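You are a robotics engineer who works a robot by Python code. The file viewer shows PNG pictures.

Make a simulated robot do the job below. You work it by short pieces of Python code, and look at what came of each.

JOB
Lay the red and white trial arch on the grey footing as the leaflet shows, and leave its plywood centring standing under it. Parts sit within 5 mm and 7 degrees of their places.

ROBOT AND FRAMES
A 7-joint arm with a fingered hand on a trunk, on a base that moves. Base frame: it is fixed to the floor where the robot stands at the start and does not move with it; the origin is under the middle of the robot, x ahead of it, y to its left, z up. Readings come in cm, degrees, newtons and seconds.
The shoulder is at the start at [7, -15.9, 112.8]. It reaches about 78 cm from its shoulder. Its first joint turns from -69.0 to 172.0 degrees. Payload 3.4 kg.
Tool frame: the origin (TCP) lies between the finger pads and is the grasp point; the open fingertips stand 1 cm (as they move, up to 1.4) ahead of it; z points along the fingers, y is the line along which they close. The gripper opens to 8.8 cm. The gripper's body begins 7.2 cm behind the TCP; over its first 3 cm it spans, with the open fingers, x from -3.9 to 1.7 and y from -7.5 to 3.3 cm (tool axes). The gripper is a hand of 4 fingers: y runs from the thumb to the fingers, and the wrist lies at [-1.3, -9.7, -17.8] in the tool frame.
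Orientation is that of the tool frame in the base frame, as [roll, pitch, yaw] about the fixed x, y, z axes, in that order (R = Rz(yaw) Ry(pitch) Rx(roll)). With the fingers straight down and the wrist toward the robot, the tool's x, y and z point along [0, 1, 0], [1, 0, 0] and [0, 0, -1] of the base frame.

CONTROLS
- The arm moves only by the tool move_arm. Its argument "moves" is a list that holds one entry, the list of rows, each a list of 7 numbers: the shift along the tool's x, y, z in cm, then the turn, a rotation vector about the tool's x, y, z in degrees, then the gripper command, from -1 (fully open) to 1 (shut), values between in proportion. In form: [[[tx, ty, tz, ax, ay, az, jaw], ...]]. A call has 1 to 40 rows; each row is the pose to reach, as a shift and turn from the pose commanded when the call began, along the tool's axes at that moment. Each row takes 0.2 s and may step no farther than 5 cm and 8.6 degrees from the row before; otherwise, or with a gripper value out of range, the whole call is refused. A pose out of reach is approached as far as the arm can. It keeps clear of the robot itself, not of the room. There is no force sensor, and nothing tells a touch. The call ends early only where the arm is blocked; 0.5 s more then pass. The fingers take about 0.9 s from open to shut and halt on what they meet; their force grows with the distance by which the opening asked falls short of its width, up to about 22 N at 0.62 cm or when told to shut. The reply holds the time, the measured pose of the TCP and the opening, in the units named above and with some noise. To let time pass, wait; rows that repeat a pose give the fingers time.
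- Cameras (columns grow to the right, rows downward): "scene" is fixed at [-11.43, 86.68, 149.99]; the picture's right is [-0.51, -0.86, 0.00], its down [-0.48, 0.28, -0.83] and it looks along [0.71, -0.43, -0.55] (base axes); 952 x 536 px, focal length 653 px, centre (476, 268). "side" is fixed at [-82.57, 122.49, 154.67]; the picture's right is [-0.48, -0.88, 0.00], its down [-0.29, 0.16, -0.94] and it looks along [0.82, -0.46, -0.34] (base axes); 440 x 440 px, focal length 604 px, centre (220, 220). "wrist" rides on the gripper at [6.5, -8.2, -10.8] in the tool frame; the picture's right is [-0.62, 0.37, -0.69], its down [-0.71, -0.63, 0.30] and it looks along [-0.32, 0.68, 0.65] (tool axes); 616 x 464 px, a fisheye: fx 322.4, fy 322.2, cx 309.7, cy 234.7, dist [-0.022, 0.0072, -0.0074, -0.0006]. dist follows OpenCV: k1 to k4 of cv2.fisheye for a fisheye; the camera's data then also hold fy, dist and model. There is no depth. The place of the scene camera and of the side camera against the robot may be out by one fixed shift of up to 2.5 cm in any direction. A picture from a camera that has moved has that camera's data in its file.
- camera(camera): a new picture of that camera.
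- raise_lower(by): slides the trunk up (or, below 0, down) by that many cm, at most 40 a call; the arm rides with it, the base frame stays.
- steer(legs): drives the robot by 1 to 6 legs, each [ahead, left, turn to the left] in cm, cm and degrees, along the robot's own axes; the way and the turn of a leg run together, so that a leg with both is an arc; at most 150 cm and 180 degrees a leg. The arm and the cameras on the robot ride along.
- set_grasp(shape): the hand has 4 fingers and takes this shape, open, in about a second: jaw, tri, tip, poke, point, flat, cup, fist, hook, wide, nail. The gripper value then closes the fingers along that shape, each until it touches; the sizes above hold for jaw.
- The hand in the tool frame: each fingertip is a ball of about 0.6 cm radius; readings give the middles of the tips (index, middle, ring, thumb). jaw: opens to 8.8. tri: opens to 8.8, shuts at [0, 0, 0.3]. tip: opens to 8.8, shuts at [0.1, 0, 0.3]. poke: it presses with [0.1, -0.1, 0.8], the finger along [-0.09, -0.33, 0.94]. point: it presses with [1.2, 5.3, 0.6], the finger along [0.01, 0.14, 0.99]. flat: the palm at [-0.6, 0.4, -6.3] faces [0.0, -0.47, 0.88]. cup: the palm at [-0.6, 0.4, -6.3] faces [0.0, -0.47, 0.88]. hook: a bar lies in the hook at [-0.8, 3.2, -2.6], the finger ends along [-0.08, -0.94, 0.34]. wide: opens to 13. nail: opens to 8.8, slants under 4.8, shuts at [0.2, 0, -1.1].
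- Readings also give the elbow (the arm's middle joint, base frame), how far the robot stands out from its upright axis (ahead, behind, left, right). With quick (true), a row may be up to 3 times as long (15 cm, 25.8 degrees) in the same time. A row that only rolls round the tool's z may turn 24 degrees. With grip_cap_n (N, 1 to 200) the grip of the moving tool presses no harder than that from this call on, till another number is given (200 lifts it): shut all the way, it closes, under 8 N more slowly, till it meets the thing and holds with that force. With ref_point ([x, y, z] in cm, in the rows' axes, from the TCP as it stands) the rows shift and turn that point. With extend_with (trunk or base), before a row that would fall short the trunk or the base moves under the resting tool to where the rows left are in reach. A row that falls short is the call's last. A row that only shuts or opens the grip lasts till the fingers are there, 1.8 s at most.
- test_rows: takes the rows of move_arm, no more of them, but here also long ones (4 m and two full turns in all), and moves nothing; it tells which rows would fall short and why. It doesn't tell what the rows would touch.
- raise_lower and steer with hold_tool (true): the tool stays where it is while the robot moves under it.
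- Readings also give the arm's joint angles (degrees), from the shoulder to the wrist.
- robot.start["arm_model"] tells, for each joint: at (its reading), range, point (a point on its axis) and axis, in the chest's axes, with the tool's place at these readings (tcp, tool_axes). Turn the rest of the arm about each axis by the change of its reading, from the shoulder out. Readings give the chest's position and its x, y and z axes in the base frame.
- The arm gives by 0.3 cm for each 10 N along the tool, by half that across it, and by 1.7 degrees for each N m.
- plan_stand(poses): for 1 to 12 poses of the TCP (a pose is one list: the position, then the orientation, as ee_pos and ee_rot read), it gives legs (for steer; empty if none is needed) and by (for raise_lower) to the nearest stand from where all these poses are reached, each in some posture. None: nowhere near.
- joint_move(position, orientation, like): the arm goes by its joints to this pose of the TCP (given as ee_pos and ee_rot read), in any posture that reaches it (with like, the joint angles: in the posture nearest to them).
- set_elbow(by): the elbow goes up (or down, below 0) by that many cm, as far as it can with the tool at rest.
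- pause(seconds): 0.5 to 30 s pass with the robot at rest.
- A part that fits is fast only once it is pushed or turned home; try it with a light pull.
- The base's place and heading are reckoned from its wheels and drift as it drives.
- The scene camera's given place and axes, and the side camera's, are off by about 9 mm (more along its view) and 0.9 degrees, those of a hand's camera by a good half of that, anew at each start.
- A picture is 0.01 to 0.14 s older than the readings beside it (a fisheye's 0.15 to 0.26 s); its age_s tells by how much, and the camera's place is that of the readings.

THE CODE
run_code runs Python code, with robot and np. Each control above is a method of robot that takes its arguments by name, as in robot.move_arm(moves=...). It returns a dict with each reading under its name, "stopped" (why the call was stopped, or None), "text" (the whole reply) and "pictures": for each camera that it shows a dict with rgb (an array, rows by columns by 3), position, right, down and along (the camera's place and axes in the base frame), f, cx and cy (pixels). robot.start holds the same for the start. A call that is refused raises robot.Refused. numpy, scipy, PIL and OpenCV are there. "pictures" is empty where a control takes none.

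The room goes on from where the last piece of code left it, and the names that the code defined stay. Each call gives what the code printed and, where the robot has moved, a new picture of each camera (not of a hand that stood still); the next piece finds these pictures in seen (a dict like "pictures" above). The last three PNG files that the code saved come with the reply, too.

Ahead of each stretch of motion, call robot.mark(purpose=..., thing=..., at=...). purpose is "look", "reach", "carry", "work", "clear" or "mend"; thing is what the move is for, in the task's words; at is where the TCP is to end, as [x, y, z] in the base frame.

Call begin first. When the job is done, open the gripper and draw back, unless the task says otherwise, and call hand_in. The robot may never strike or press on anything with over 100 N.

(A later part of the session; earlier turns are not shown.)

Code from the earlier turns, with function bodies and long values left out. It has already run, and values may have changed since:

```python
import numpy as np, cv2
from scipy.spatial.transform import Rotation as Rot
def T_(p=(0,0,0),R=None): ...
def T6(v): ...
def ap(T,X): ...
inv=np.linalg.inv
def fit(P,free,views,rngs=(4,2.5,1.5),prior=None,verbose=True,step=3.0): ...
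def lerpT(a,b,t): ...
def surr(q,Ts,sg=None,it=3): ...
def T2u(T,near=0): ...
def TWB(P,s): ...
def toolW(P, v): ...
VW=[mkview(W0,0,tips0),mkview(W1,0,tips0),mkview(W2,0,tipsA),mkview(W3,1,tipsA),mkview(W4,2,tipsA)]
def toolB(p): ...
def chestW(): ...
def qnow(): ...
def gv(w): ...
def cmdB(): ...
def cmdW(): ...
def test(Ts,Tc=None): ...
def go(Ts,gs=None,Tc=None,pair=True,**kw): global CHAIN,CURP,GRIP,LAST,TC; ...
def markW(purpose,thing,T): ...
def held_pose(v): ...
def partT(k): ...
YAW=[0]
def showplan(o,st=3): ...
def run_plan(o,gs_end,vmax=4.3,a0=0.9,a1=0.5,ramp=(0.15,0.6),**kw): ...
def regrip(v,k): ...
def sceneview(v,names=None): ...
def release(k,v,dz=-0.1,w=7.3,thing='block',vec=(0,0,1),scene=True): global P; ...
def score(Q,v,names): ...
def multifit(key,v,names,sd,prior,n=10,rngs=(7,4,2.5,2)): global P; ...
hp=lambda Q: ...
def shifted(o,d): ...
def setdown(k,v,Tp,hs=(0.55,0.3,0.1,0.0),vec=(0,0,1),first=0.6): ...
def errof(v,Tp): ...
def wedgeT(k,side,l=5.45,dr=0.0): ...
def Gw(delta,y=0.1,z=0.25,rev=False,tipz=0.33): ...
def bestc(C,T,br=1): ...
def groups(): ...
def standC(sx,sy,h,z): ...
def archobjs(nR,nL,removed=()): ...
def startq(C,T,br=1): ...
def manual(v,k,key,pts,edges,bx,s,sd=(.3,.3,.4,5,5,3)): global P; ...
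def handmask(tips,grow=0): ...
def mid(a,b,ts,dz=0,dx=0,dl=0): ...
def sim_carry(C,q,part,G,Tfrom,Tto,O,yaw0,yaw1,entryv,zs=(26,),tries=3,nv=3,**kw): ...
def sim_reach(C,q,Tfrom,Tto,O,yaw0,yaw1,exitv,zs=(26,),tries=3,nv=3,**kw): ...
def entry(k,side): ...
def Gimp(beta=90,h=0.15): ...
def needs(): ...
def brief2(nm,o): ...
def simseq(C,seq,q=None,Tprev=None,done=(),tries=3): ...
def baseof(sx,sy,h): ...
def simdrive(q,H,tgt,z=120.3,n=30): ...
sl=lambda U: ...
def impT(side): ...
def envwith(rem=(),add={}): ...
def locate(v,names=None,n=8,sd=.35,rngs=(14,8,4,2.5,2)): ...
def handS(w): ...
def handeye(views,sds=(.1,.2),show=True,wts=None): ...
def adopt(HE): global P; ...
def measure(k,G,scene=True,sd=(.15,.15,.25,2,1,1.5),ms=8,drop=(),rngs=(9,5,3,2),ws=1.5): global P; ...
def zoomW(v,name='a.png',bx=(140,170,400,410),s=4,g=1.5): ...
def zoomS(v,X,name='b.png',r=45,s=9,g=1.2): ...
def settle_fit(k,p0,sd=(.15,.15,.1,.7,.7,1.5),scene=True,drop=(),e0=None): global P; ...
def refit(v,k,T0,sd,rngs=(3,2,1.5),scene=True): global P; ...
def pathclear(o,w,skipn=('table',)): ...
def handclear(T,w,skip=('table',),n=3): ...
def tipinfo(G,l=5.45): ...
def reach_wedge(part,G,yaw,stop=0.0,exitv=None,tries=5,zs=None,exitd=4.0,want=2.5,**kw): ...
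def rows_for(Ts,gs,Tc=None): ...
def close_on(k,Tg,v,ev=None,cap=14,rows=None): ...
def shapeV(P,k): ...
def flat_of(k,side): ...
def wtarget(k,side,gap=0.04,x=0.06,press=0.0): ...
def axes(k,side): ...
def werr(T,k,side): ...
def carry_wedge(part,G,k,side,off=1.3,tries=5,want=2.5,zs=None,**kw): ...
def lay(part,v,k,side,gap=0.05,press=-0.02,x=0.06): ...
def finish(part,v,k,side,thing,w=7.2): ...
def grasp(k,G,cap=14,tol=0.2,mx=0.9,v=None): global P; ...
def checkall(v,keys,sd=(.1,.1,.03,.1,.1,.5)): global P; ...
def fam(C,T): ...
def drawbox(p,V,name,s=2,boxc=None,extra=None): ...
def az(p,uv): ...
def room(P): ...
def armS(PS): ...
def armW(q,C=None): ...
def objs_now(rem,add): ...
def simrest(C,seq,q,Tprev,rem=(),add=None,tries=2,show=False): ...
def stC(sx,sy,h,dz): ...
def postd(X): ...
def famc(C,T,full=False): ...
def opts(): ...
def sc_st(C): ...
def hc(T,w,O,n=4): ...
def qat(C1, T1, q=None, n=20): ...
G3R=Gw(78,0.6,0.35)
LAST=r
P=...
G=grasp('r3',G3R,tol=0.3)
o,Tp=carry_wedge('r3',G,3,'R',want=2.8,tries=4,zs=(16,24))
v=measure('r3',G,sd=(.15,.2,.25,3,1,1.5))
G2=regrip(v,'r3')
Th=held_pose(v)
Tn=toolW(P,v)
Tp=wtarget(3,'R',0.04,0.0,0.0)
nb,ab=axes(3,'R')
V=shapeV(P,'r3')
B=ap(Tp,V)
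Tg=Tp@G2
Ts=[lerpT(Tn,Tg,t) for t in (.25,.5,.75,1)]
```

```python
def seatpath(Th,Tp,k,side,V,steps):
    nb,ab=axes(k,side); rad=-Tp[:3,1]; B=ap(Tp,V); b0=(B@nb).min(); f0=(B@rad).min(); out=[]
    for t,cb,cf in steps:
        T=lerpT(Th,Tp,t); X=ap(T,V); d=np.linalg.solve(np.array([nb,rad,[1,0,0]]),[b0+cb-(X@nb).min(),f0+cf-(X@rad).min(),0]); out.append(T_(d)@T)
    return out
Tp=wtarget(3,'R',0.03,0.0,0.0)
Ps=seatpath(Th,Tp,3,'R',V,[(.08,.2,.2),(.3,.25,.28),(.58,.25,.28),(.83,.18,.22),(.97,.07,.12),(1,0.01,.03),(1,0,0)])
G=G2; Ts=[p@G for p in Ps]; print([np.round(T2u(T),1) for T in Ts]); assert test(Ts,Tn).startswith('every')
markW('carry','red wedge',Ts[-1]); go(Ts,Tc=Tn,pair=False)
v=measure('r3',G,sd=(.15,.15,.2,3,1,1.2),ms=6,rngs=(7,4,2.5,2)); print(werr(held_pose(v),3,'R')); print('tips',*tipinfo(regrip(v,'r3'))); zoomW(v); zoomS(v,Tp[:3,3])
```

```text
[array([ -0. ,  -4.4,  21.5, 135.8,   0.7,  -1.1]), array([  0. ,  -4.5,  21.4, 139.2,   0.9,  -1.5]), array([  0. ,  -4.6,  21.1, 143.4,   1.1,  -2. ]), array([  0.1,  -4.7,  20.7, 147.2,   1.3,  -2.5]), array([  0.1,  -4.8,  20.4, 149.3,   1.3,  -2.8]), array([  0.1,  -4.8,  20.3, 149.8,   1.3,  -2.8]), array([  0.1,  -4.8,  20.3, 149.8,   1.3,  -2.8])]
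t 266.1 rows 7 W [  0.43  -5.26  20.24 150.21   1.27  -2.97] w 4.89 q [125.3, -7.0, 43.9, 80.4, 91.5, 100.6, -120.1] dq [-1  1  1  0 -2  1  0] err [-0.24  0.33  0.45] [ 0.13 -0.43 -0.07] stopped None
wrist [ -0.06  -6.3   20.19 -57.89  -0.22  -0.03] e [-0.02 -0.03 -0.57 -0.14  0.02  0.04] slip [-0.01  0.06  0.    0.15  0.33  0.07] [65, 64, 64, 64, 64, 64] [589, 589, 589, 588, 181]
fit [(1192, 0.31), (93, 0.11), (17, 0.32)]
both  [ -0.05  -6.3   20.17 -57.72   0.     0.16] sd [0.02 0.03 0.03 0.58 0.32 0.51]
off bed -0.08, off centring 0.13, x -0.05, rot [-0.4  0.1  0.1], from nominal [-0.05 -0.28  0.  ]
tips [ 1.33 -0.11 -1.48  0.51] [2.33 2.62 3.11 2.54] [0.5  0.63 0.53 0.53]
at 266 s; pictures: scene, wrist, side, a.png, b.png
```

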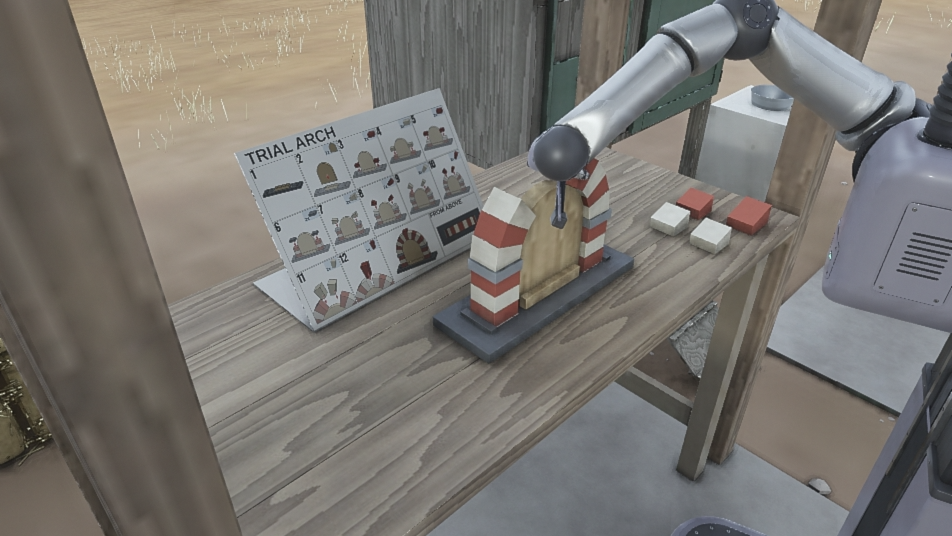

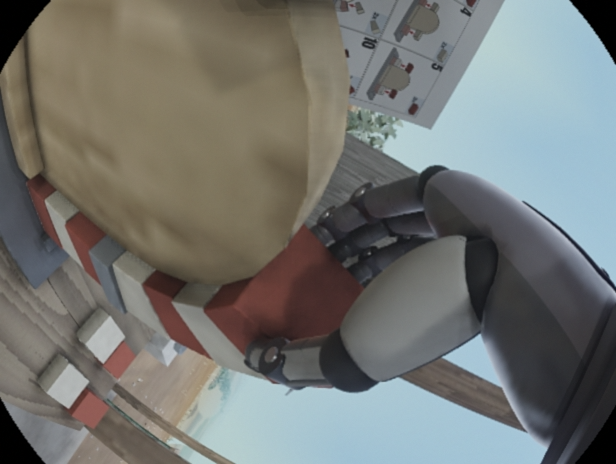

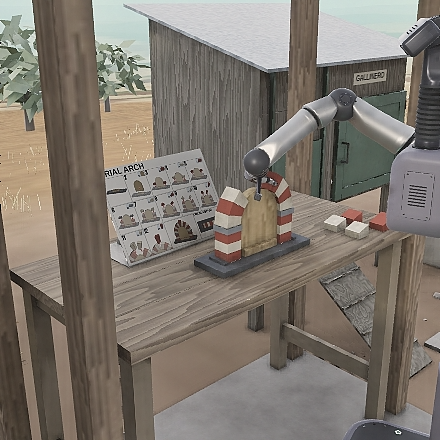

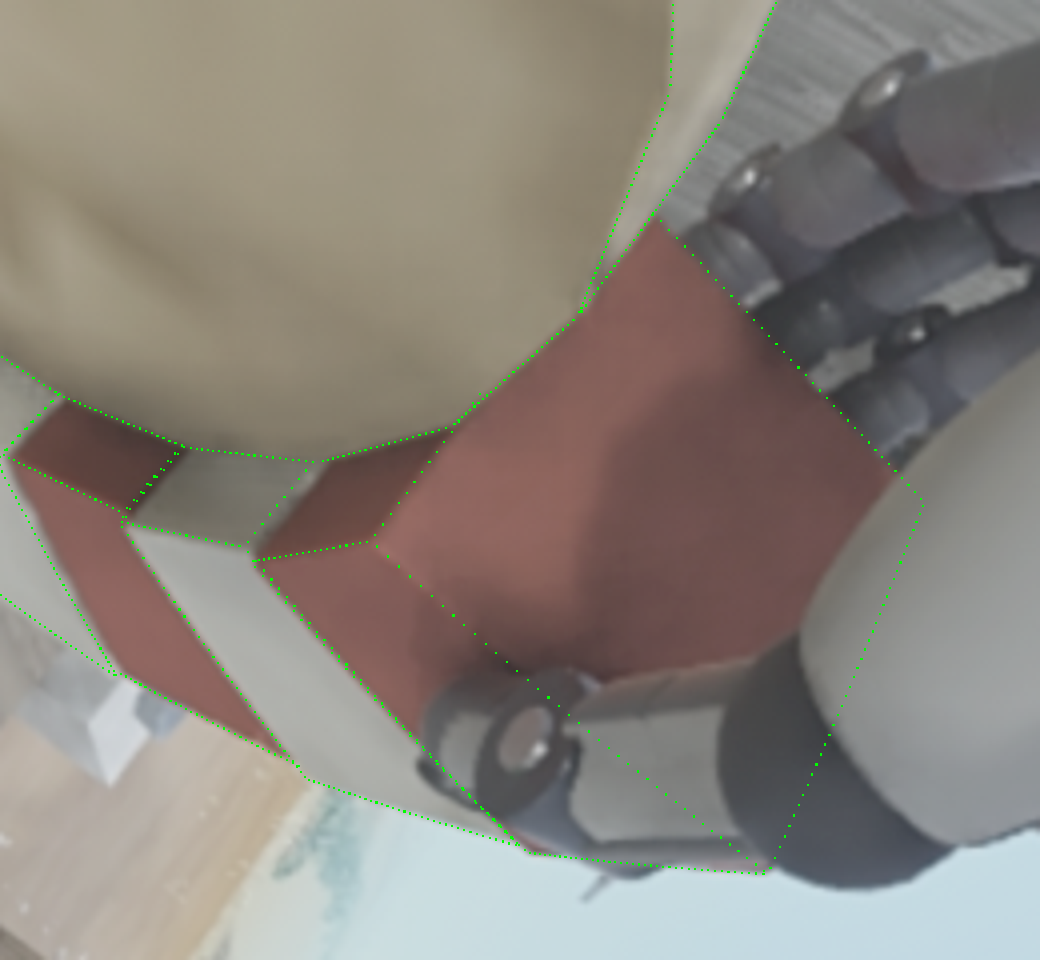

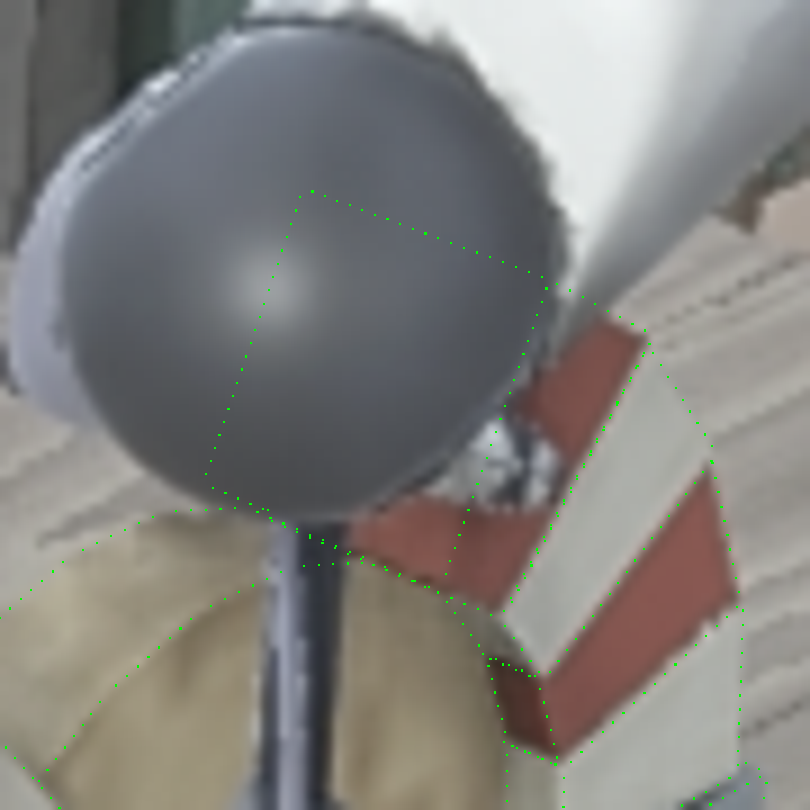

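```python
v=finish('r3',v,3,'R','red wedge'); checkall(v,['r3','w1','r1','w2','cen'],sd=(.15,.15,.08,.2,.2,.8))
```

```text
t 267.3 rows 1 W [  0.35  -5.11  20.24 150.26   1.26  -3.03] w 7.23 q [125.3, -6.9, 43.9, 80.6, 91.6, 100.6, -119.9] dq [0 0 0 0 0 0 0] err [-0.12  0.33  0.23] [-0.02 -0.01 -0.14] stopped None
fit [(1225, 0.35), (102, 0.15), (10, 0.36)]
placed r3 [ -0.11  -6.28  20.13 -57.41   0.05  -0.34] moved [ 0.31 -0.19 -0.44] [-0.05  0.02 -0.04] e [-0.13  0.09 -0.49 -0.01 -0.    0.01]
tool [ -0.09  -4.85  20.21 150.26   1.25  -3.02]
free : off bed -0.09, off centring 0.09, x -0.11, rot [-0.1 -0.1 -0.3], from nominal [-0.11 -0.26 -0.04]
fit [(1140, 0.3), (104, 0.12), (10, 0.37)]
tied : off bed -0.09, off centring 0.09, x -0.11, rot [-0.1 -0.3 -0.2], from nominal [-0.11 -0.26 -0.03]
{'r3': array([ 0.01, -0.01, -0.  ]), 'w1': array([-0.01, -0.07,  0.04]), 'r1': array([0.  , 0.05, 0.1 ]), 'w2': array([-0.01,  0.01,  0.12]), 'cen': array([-0.12,  0.1 ,  0.01])}
at 267 s; pictures: scene, wrist, side, a.png, b.png
```

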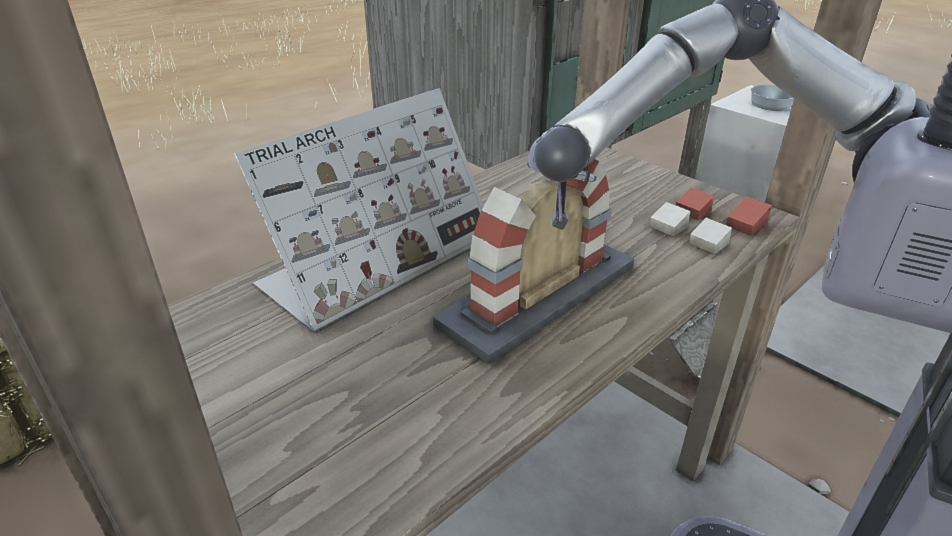

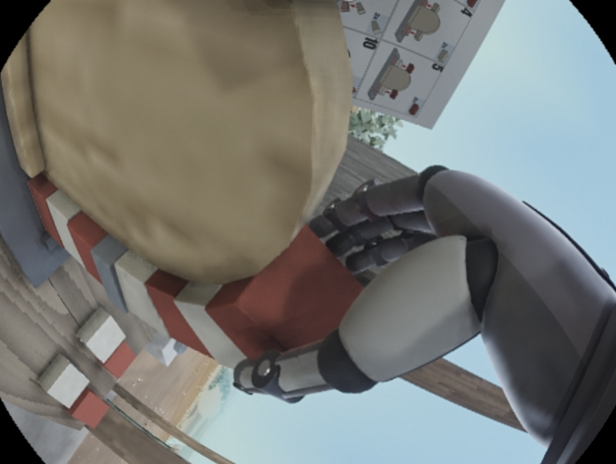

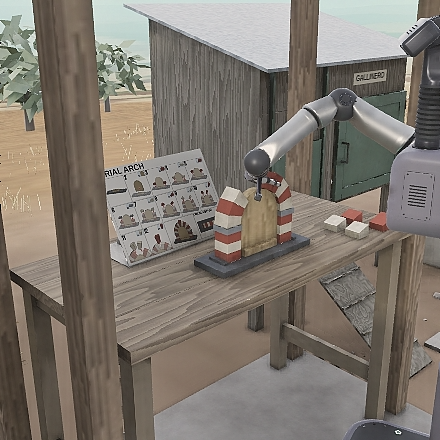

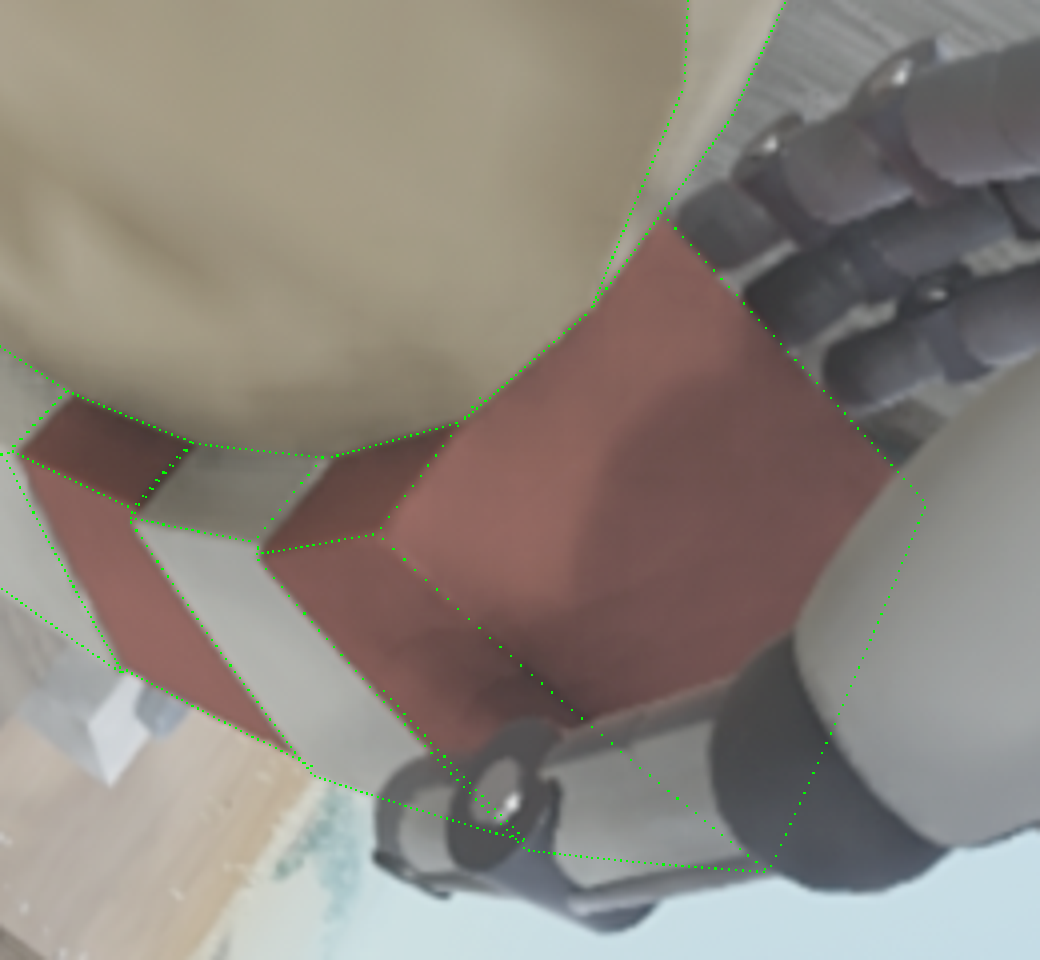

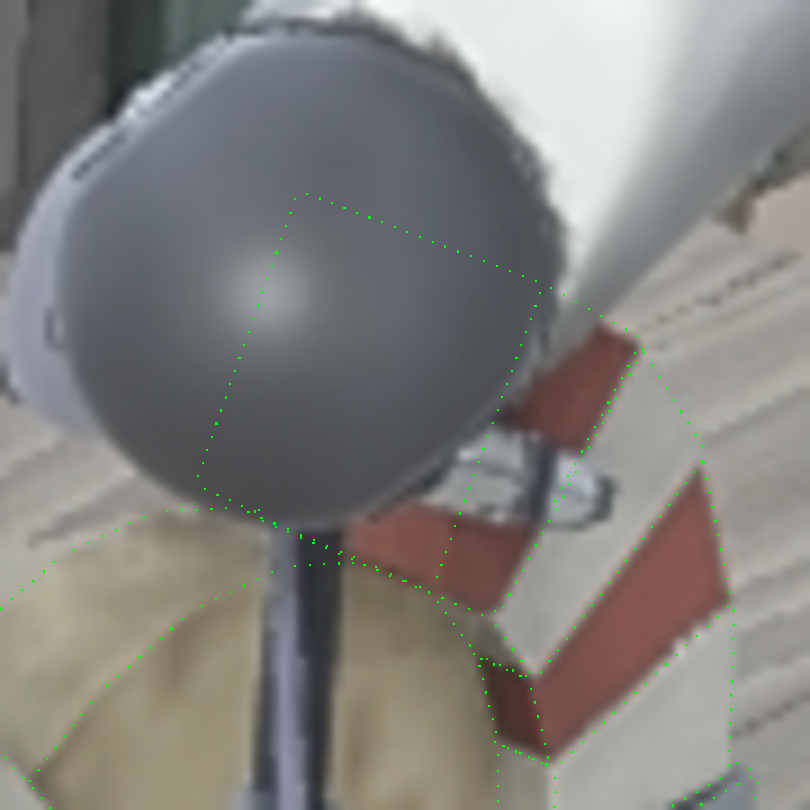

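```python
G3L=Gw(61,-0.65,-0.38,rev=True); print(tipinfo(G3L),T2u(partT('r4')@G3L),T2u(wedgeT(3,'L')@G3L))
YAW[0]=T2u(cmdW())[4]; print(T2u(cmdW()))
o,Tg,ev=reach_wedge('r4',G3L,-180,stop=0,exitv=(0,0.35,1),exitd=5.2,tries=5,want=2.8,zs=(27,20))
if o is not None: showplan(o,3); print(np.round(o['da'],1)); print(pathclear(o,7.3)[:12],pathclear(o,7.3)[-6:])
```

```text
(array([-1.1 ,  0.16,  1.25, -0.66]), array([1.17, 1.71, 2.42, 1.35]), array([2.36, 1.46, 0.43, 2.06])) [  -3.04  -46.69   -0.39  110.82 -179.96   -0.  ] [ 0.    6.54 20.8  61.73  0.   -0.  ]
[  0.36  -5.13  20.27 150.03   1.04  -2.98]
r4        cost-L   47 L 132 col 0.0 arm 6.0 body 11.4 margin 13 maxdq 7 [108  60  16  54 148  94 -20] yaw -179
r4        cost-L   48 L 132 col 0.0 arm 6.0 body 11.3 margin 13 maxdq 6 [108  59  16  54 149  94 -20] yaw -179
r4        cost-L   48 L 132 col 0.0 arm 6.0 body 11.5 margin 13 maxdq 7 [108  59  16  54 148  94 -20] yaw -179
r4        cost-L   48 L 132 col 0.0 arm 6.0 body 11.3 margin 13 maxdq 7 [108  59  16  54 148  94 -20] yaw -179
r4        cost-L   50 L 131 col 0.0 arm 6.0 body 11.2 margin 13 maxdq 7 [108  59  16  54 149  94 -20] yaw -179
cost 180 L 132 {'col': 0.0, 'arm': 0.0, 'body': 0.0, 'err': 0.0, 'lim': 6.3, 'end': 10.9, 'jv': 8.1, 'bend': 13.6, 'lean': 0.0} margin 13 arm 6.0 body 11.4 qend [108  60  16  54 148  94 -20]
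[  0.4  -5.1  20.3 150.    1.   -3. ] 0.4 [ 125   -7   43   80   92  100 -119]
[  0.9  -5.1  25.3 144.8  -1.2  -3.4] 1.1 [ 131   -4   44   77   96  100 -124]
[  2.1  -8.8  25.4 133.9  -6.8  -4.4] 2.2 [ 135    4   43   82  100   94 -118]
[  3.  -12.4  24.  126.  -16.1  -5.2] 2.6 [ 136   11   40   84  103   92 -110]
[  3.7 -15.8  22.  120.4 -27.   -5.8] 3.1 [ 135   16   37   85  104   91 -102]
[  4.2 -18.9  19.6 115.8 -38.4  -6.4] 3.3 [134  21  34  86 106  90 -93]
[  4.6 -21.9  17.3 112.  -50.2  -6.9] 4.0 [133  25  31  86 107  88 -84]
[  4.7 -24.8  15.1 108.8 -62.4  -7.6] 4.0 [132  29  28  85 109  87 -75]
[  4.5 -27.6  13.1 106.2 -74.9  -8.3] 4.0 [131  33  25  85 111  86 -66]
[  4.  -30.1  11.3 104.4 -87.7  -9.3] 4.0 [130  37  22  85 113  86 -57]
[   3.1  -32.5    9.7  103.3 -100.8  -10.3] 4.0 [130  41  20  84 116  85 -49]
[   2.1  -34.9    8.3  102.8 -114.   -10.8] 4.0 [131  45  17  84 119  85 -41]
[   1.1  -37.4    7.2  103.1 -127.2  -10.5] 3.3 [131  48  14  82 123  86 -34]
[   0.1  -39.9    6.4  104.1 -140.3   -9. ] 3.2 [130  52  12  79 127  88 -28]
[  -0.9  -42.4    5.9  106.  -153.3   -6.6] 3.0 [129  55  11  73 132  91 -24]
[  -1.9  -44.9    5.5  108.3 -166.    -3.4] 2.3 [126  58  10  66 138  95 -21]
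[  -2.9  -47.3    4.4  110.6 -178.7   -0.3] 1.6 [120  61  10  58 145  99 -19]
[  -3.   -46.7   -0.4  110.8 -180.    -0. ] 0.2 [108  60  16  54 148  94 -20]
[6. 6. 6. 6. 6. 6. 6. 6. 6. 6. 6. 6. 6. 6. 6. 6. 6. 6. 6. 6. 6. 6. 6. 6. 6. 6. 6. 6. 6. 6. 6. 6. 6. 6. 6. 6. 6. 6. 6. 6. 6. 6. 6. 6. 6. 6. 6. 6. 6.
 6. 6.]
[(0.3, 'r3', 12), (0.6, 'r3', 12), (1.4, 'r3', 12), (1.1, 'r3', 12), (1.2, 'r3', 12), (1.8, 'r3', 12), (2.2, 'r3', 12), (2.5, 'r3', 12), (2.6, 'w1', 12), (2.6, 'r3', 12), (2.7, 'r3', 12), (3.0, 'r3', 13)] [(2.3, 'r4', 0), (2.1, 'r4', 0), (1.9, 'r4', 0), (1.6, 'r4', 0), (0.8, 'r4', 0), (0.4, 'r4', 2)]
at 267 s; pictures: scene, wrist, side
```

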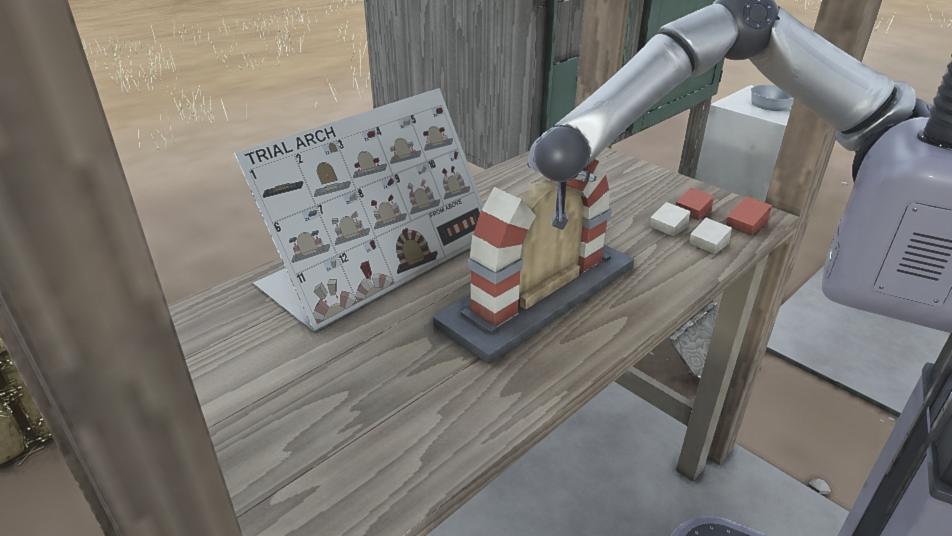

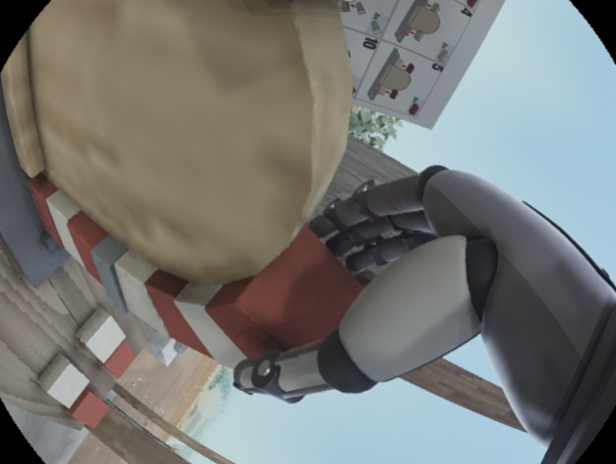

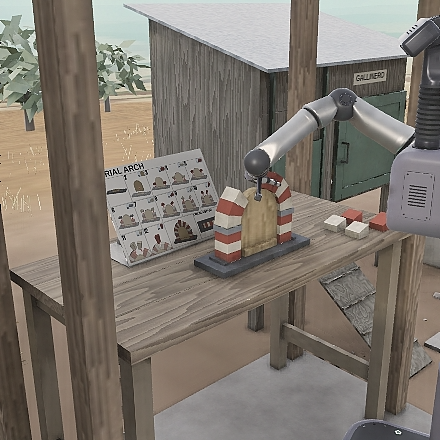

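```python
G3L=Gw(61,-0.68,-0.5,rev=True)
o,Tg,ev=reach_wedge('r4',G3L,-180,stop=0,exitv=(-0.02,0.2,1),exitd=6.8,tries=4,want=2.9,zs=(28,22))
pc=pathclear(o,7.3); print(pc[:14],pc[-6:]); assert min(c[0] for c in pc[3:-4])>1.6
markW('reach','red wedge',Tg); run_plan(o,gv(7.4),vmax=4.5)
G=grasp('r4',G3L,tol=0.22,cap=16)
o,Tp=carry_wedge('r4',G,3,'L',off=1.9,want=2.9,tries=4)
if o is not None: showplan(o,3); print(np.round(o['da'],1))
```

```text
r4        cost-L   50 L 132 col 0.0 arm 6.0 body 10.8 margin 12 maxdq 6 [107  59  16  54 149  94 -21] yaw -179
r4        cost-L   50 L 132 col 0.1 arm 6.0 body 10.8 margin 12 maxdq 6 [107  59  15  54 149  94 -21] yaw -179
r4        cost-L   50 L 132 col 0.0 arm 6.0 body 10.9 margin 12 maxdq 6 [107  59  16  54 149  94 -21] yaw -179
r4        cost-L   52 L 132 col 0.0 arm 6.0 body 10.9 margin 12 maxdq 7 [107  59  16  54 149  94 -20] yaw -179
cost 182 L 132 {'col': 0.0, 'arm': 0.0, 'body': 0.0, 'err': 0.0, 'lim': 7.2, 'end': 11.9, 'jv': 8.2, 'bend': 13.4, 'lean': 0.0} margin 13 arm 6.0 body 10.8 qend [107  59  16  54 149  94 -21]
[(0.3, 'r3', 12), (0.5, 'r3', 12), (1.7, 'r3', 12), (2.3, 'r3', 12), (2.4, 'r3', 12), (2.9, 'r3', 12), (3.3, 'r3', 12), (3.5, 'r3', 12), (3.6, 'w1', 12), (3.6, 'r3', 12), (3.7, 'r3', 12), (4.0, 'r3', 12), (4.0, '', 0), (4.0, '', 0)] [(2.4, 'r4', 0), (2.2, 'r4', 0), (1.9, 'r4', 0), (1.5, 'r4', 0), (0.8, 'r4', 0), (0.3, 'r4', 2)]
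t 274.8 rows 34 W [  -3.03  -46.95   -0.68  110.78 -179.97   -0.  ] w 7.38 q [107.1, 60.7, 19.0, 54.2, 147.2, 94.9, -19.8] dq [0 0 0 0 0 0 0] err [ 0.27 -0.02  0.09] [0.01 0.04 0.  ] stopped None
e [ 0.36 -0.    0.63  0.07  0.27 -0.06] [199, 199, 199, 199]
trim [ 0.58 -0.26  0.13]
t 276.5 rows 2 W [ -2.47 -47.13  -0.62 110.88 179.99  -0.08] w 4.92 q [104.9, 59.5, 19.9, 51.1, 148.3, 96.2, -21.0] dq [-1 -1 -1 -2  2  0 -1] err [ 0.41 -0.57 -0.04] [0.3  0.09 0.02] stopped None
held: slip [-0.24 -0.03  0.02  0.23 -0.11  0.59] [70, 70, 70, 70, 70, 63, 61, 57] tips [[0.38, 3.02, 0.3], [-0.91, 2.96, 0.33], [-2.29, 3.01, 0.06], [0.05, -3.14, 0.31]] w 4.92
tips y/below/above [-1.19  0.06  1.15 -0.68] [1.08 1.62 2.35 1.24] [2.48 1.57 0.54 2.17]
r4        cost-L   24 L 129 col 0.0 arm 6.0 body 15.1 margin 15 maxdq 6 [132  22  50 106  73  43 -58] yaw 0
r4        cost-L   24 L 129 col 0.0 arm 6.0 body 14.6 margin 15 maxdq 6 [132  22  50 106  73  43 -58] yaw 0
r4        cost-L   23 L 130 col 0.0 arm 6.0 body 15.2 margin 15 maxdq 6 [134  21  48 106  74  41 -57] yaw 0
r4        cost-L   25 L 128 col 0.0 arm 6.0 body 14.4 margin 15 maxdq 7 [132  22  51 106  73  43 -58] yaw 0
cost 153 L 129 {'col': 0.0, 'arm': 0.0, 'body': 0.0, 'err': 0.0, 'lim': 4.1, 'end': 0.4, 'jv': 8.2, 'bend': 7.8, 'lean': 0.0} margin 16 arm 6.0 body 15.1 qend [132  22  50 106  73  43 -58]
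[  -2.4  -47.    -0.4  110.8 -179.9   -0. ] 0.0 [104  60  21  50 147  96 -20]
[  -2.2  -45.2    4.5  109.1 -174.2   -1.4] 3.0 [120  61  17  62 138  98 -15]
[  -1.8  -41.8    6.1  105.6 -163.3   -4. ] 2.1 [128  58  14  73 133  94 -13]
[  -1.3  -38.4    7.6  102.3 -152.3   -6.5] 3.6 [132  54  15  82 128  91 -12]
[  -0.5  -35.2    9.3   99.3 -141.    -8.1] 4.0 [134  50  17  87 124  90 -14]
[   0.4  -32.2   11.1   96.7 -129.4   -9.1] 4.0 [135  45  20  90 121  89 -17]
[   1.5  -29.4   13.2   94.4 -117.7   -9.4] 4.0 [136  41  23  92 119  89 -22]
[   2.7  -26.7   15.3   92.2 -106.    -9.2] 4.0 [137  37  26  92 116  90 -28]
[  3.5 -23.9  17.6  89.8 -94.5  -8.8] 4.0 [138  34  30  93 113  89 -34]
[  4.  -20.9  20.   87.1 -83.1  -8.5] 4.0 [140  31  33  95 110  88 -40]
[  4.2 -17.8  22.5  84.2 -71.9  -8. ] 3.8 [142  30  36  96 108  86 -45]
[  4.1 -14.7  25.   81.1 -60.9  -7.6] 3.2 [144  28  40  97 105  83 -51]
[  3.8 -11.4  27.4  77.8 -50.   -7. ] 3.1 [146  28  43  98 104  80 -56]
[  3.4  -8.   29.2  74.4 -38.8  -6.2] 3.0 [146  28  47  99 102  75 -62]
[  2.9  -4.4  30.1  71.  -27.6  -5. ] 2.9 [146  28  50 100  99  69 -67]
[  2.1  -0.8  29.4  67.5 -16.5  -3.2] 3.8 [143  28  52 102  95  61 -69]
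[ 1.   2.7 27.  64.2 -6.3 -0.9] 4.0 [140  27  53 106  88  51 -68]
[ 0.3  6.1 22.6 62.1  0.3  0.6] 1.2 [134  24  51 107  77  43 -61]
[ 0.3  6.1 22.6 62.1  0.3  0.6] 1.2 [134  24  51 107  77  43 -61]
[6. 6. 6. 6. 6. 6. 6. 6. 6. 6. 6. 6. 6. 6. 6. 6. 6. 6. 6. 6. 6. 6. 6. 6. 6. 6. 6. 6. 6. 6. 6. 6. 6. 6. 6. 6. 6. 6. 6. 6. 6. 6. 6. 6. 6. 6. 6. 6. 6.
 6. 6. 6. 6.]
at 277 s; pictures: scene, wrist, side, b.png, a.png
```

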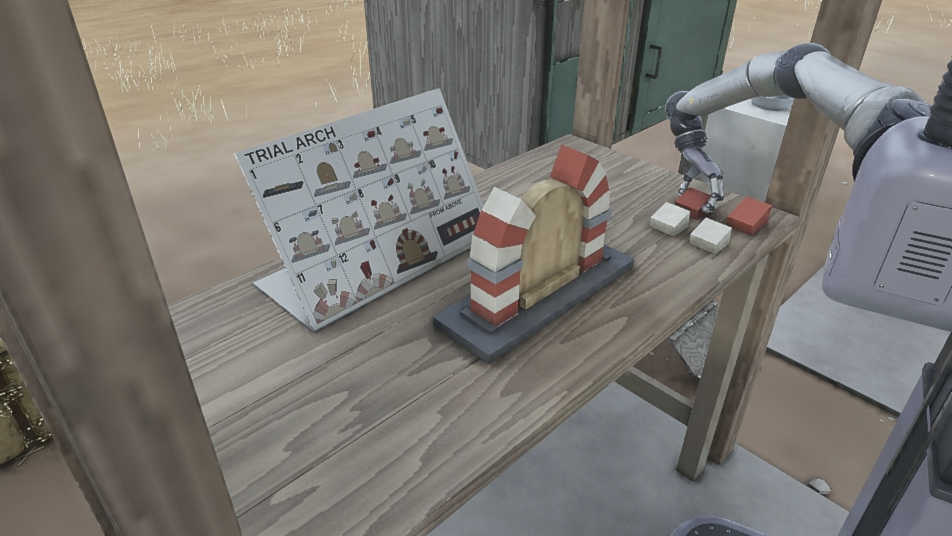

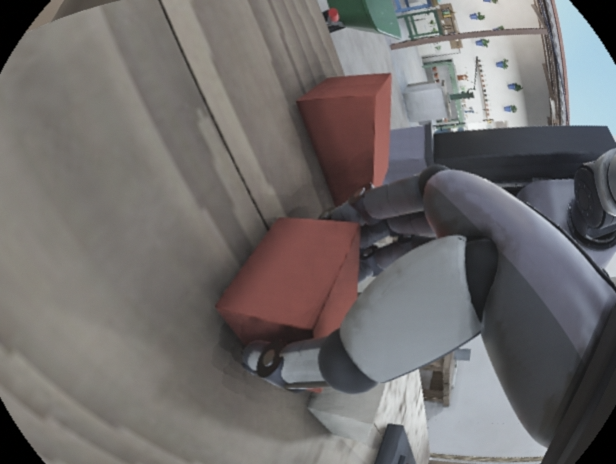

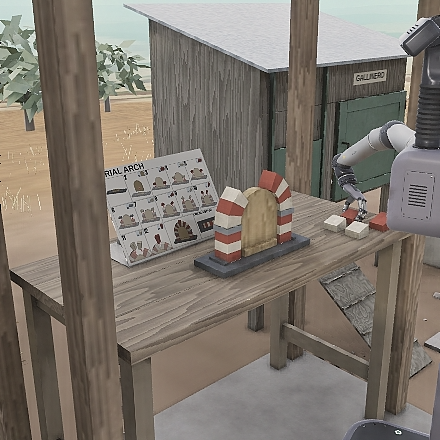

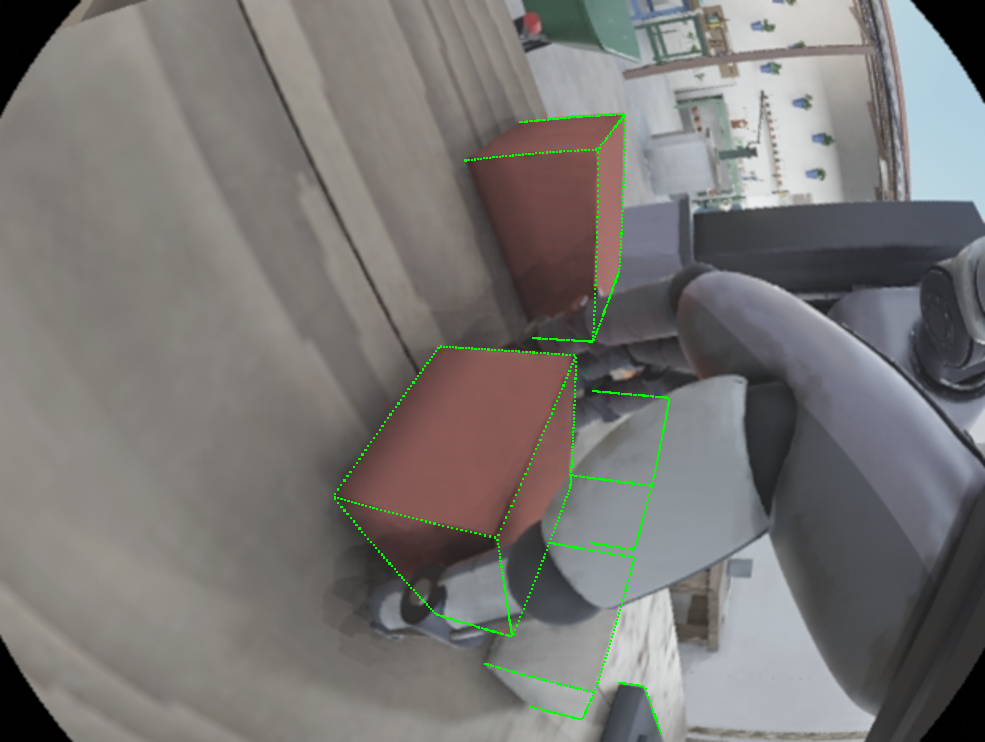

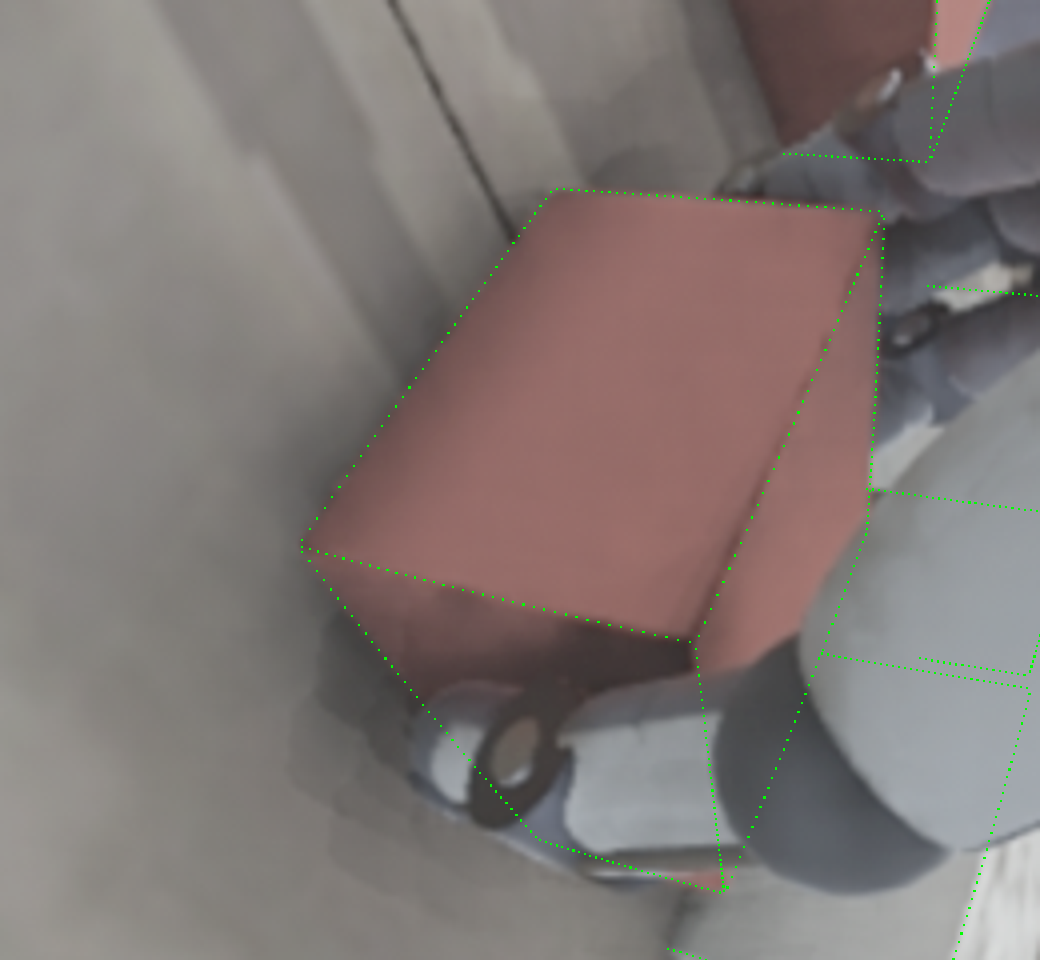

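```python
for v_ in VW:
    if v_['s']==4: print(v_['ek'],np.round(toolW(P,v_)[:3,3]-(TWB(P,4)@toolB(v_['p']))[:3,3],2),np.round(toolW(P,v_)[:3,3],1))
print('stand 3')
for v_ in [x for x in VW if x['s']==3][-14:]: print(v_['ek'],np.round(toolW(P,v_)[:3,3]-(TWB(P,3)@toolB(v_['p']))[:3,3],2),np.round(toolW(P,v_)[:3,3],1))
vs=sceneview(grasp.v); grasp.v['vs']=vs
def scenefit(k,vs,sd=(.15,.15,.15,.5,.5,.8)):
    key=k+'@'; T0_=T6(P[key]); s_=np.array(sd)
    ex=lambda Q:(lambda D:np.r_[D[:3,3],Rot.from_matrix(D[:3,:3]).as_rotvec(degrees=True)])(inv(T0_)@T6(Q[key]))*0.5/s_
    Q=fit(dict(P),[key],[dict(vs,names=[k])],rngs=(3,2),step=1.5,prior=ex,verbose=False); return np.round(Q[key][:3]-P[key][:3],2)
print({k:scenefit(k,vs) for k in ('r3','w1','r1','w2','cen','w4','r2')})
zoomS(grasp.v,(0,-5,18),r=45,s=11)
```

```text
e88 [-0.06 -0.   -0.09] [ -1.6 -14.1  25.8]
e89 [-0.23  0.51 -0.13] [  5.6 -45.    0.1]
e90 [-0.23  0.51 -0.13] [  6.1 -45.1   0.1]
e91 [-0.52  0.25  0.05] [-0.  -4.3 21.4]
e92 [-0.41  0.4   0.03] [ 0.  -4.9 20.3]
e93 [-0.44  0.26 -0.03] [-0.1 -4.9 20.2]
e94 [-0.59  0.47  0.05] [ -3.6 -46.5  -0.6]
e95 [-0.59  0.47  0.05] [ -3.1 -46.7  -0.6]
stand 3
e74 [0.08 0.03 0.18] [ 0.2 11.3 17.4]
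e75 [ 0.04 -0.13  0.09] [ 0.2 10.8 15.7]
e76 [ 0.08 -0.06  0.09] [ 0.2 10.7 15.6]
e77 [-0.22 -0.07  0.22] [-12.3 -27.8  -0.2]
e78 [-0.22 -0.07  0.22] [-12.2 -27.7  -0.5]
e79 [ 0.08 -0.07  0.28] [ 0.4  9.1 19.7]
e80 [ 0.12 -0.08  0.17] [ 0.1  9.4 18.4]
e81 [ 0.14 -0.15 -0.05] [ 0.1  9.3 18.3]
e82 [ 0.01 -0.03  0.49] [ 14.9 -27.    0.5]
e83 [ 0.01 -0.03  0.49] [ 15.  -27.    0.1]
e84 [ 0.15 -0.15  0.2 ] [ 0.4 -8.5 19.7]
e85 [ 0.09 -0.17  0.04] [ 0.2 -8.5 18.1]
e86 [ 0.11 -0.04 -0.05] [ 0.2 -8.5 18. ]
e87 [-0.08 -0.   -0.11] [  1.7 -10.3  25.8]
{'r3': array([ 0.09, -0.08, -0.11]), 'w1': array([ 0.01, -0.03,  0.  ]), 'r1': array([ 0.07, -0.  ,  0.07]), 'w2': array([ 0.03, -0.02,  0.09]), 'cen': array([-0.  , -0.01,  0.06]), 'w4': array([ 0.05, -0.03, -0.02]), 'r2': array([ 0.04, -0.03,  0.05])}
at 277 s; pictures: b.png
```

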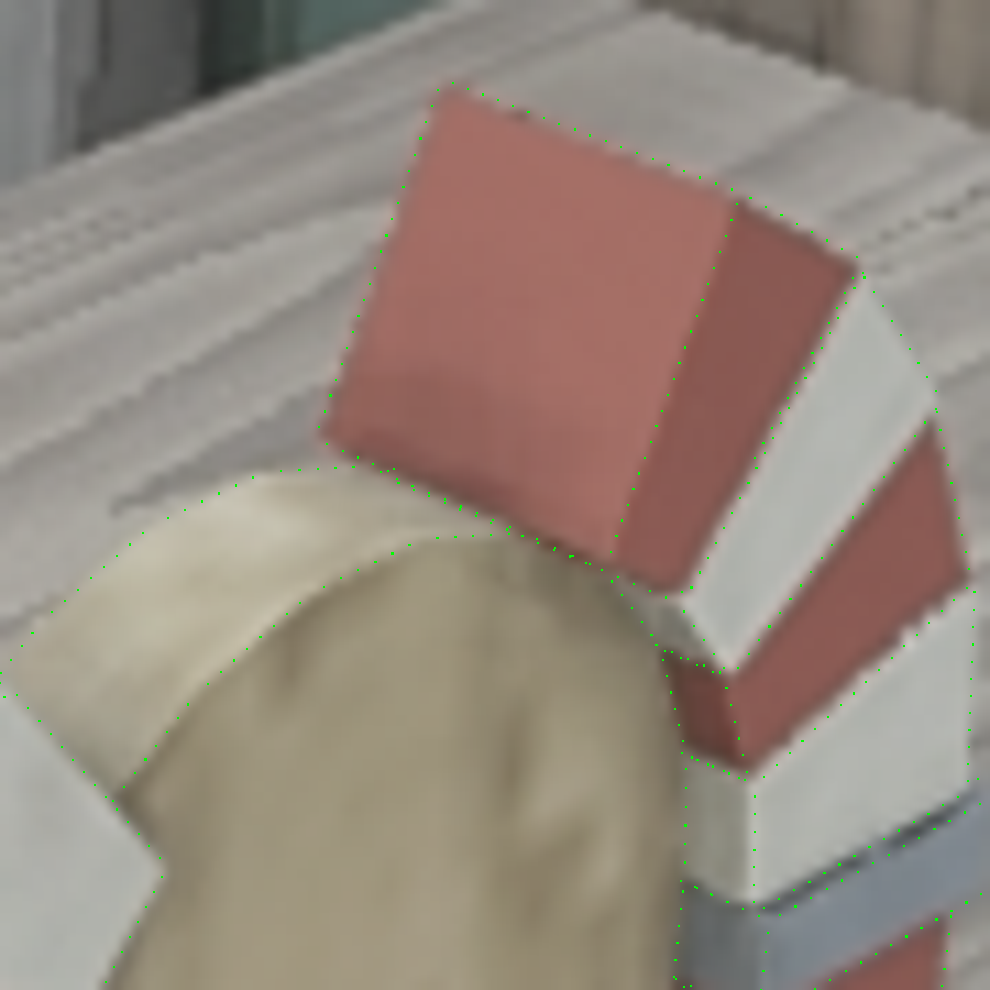

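```python
P['wb5']=P['wb4']+np.array([-0.48,0.33,0.02,0]); STAND=5
o,Tp=carry_wedge('r4',G,3,'L',off=1.9,want=3.0,tries=4)
print(np.round(o['d'],1)); assert o['d'][4:-4].min()>2.0
markW('carry','red wedge',Tp@G); run_plan(o,None,vmax=4.5,a0=0.6)
v=measure('r4',G,sd=(.15,.2,.25,3,1,1.5)); print(werr(held_pose(v),3,'L')); print('tips',*tipinfo(regrip(v,'r4'))); zoomW(v); zoomS(v,Tp[:3,3])
```

```text
r4        cost-L   24 L 129 col 0.0 arm 6.0 body 14.4 margin 15 maxdq 6 [133  22  49 106  74  41 -58] yaw 0
r4        cost-L   24 L 129 col 0.0 arm 6.0 body 15.2 margin 15 maxdq 6 [133  22  49 106  74  41 -58] yaw 0
r4        cost-L   24 L 129 col 0.0 arm 6.0 body 14.4 margin 15 maxdq 6 [132  22  50 106  74  42 -59] yaw 0
r4        cost-L   24 L 130 col 0.0 arm 6.0 body 14.8 margin 15 maxdq 7 [133  22  49 106  74  41 -58] yaw 0
cost 153 L 129 {'col': 0.0, 'arm': 0.0, 'body': 0.0, 'err': 0.0, 'lim': 4.0, 'end': 0.4, 'jv': 8.0, 'bend': 8.2, 'lean': 0.0} margin 15 arm 6.0 body 14.4 qend [133  22  49 106  74  41 -58]
[0.  2.6 3.8 2.8 2.2 2.1 2.3 2.7 3.3 3.8 4.  4.  4.  4.  4.  4.  4.  4.  4.  4.  4.  4.  4.  4.  4.  4.  4.  4.  4.  3.7 3.4 3.3 3.3 3.1 3.1 3.3 3.4
 3.4 3.3 3.2 3.2 3.1 3.1 3.1 3.6 3.6 3.8 4.  3.9 3.4 2.8 1.2]
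t 283.5 rows 33 W [ 0.23  6.07 22.62 62.21  0.23  0.69] w 4.71 q [136.5, 23.1, 49.3, 106.5, 79.2, 41.6, -62.6] dq [ 1 -1 -1  0  1 -1  0] err [ 0.02 -0.05 -0.02] [-0.1  -0.1   0.03] stopped None
wrist [  0.16   5.23  22.06  -1.72 -88.15 156.9 ] e [ 0.43 -0.03 -0.09  0.07 -0.53  0.02] slip [ 0.07 -0.09  0.1   1.11 -1.25 -0.47] [104, 104, 104, 104, 104, 104, 104, 93] [525, 499, 499, 494, 493]
fit [(1005, 0.35), (145, 0.15), (49, 0.11)]
both  [  0.18   5.24  22.02  -2.03 -88.27 156.85] sd [0.01 0.01 0.01 0.13 0.13 0.12]
off bed 1.84, off centring 1.14, x 0.18, rot [ 1.5 -1.1 -0.6], from nominal [ 0.18 -0.79  1.85]
tips [-1.25 -0.01  1.06 -0.81] [1.09 1.67 2.42 1.43] [2.48 1.55 0.49 2.02]
at 284 s; pictures: scene, wrist, side, a.png, b.png
```

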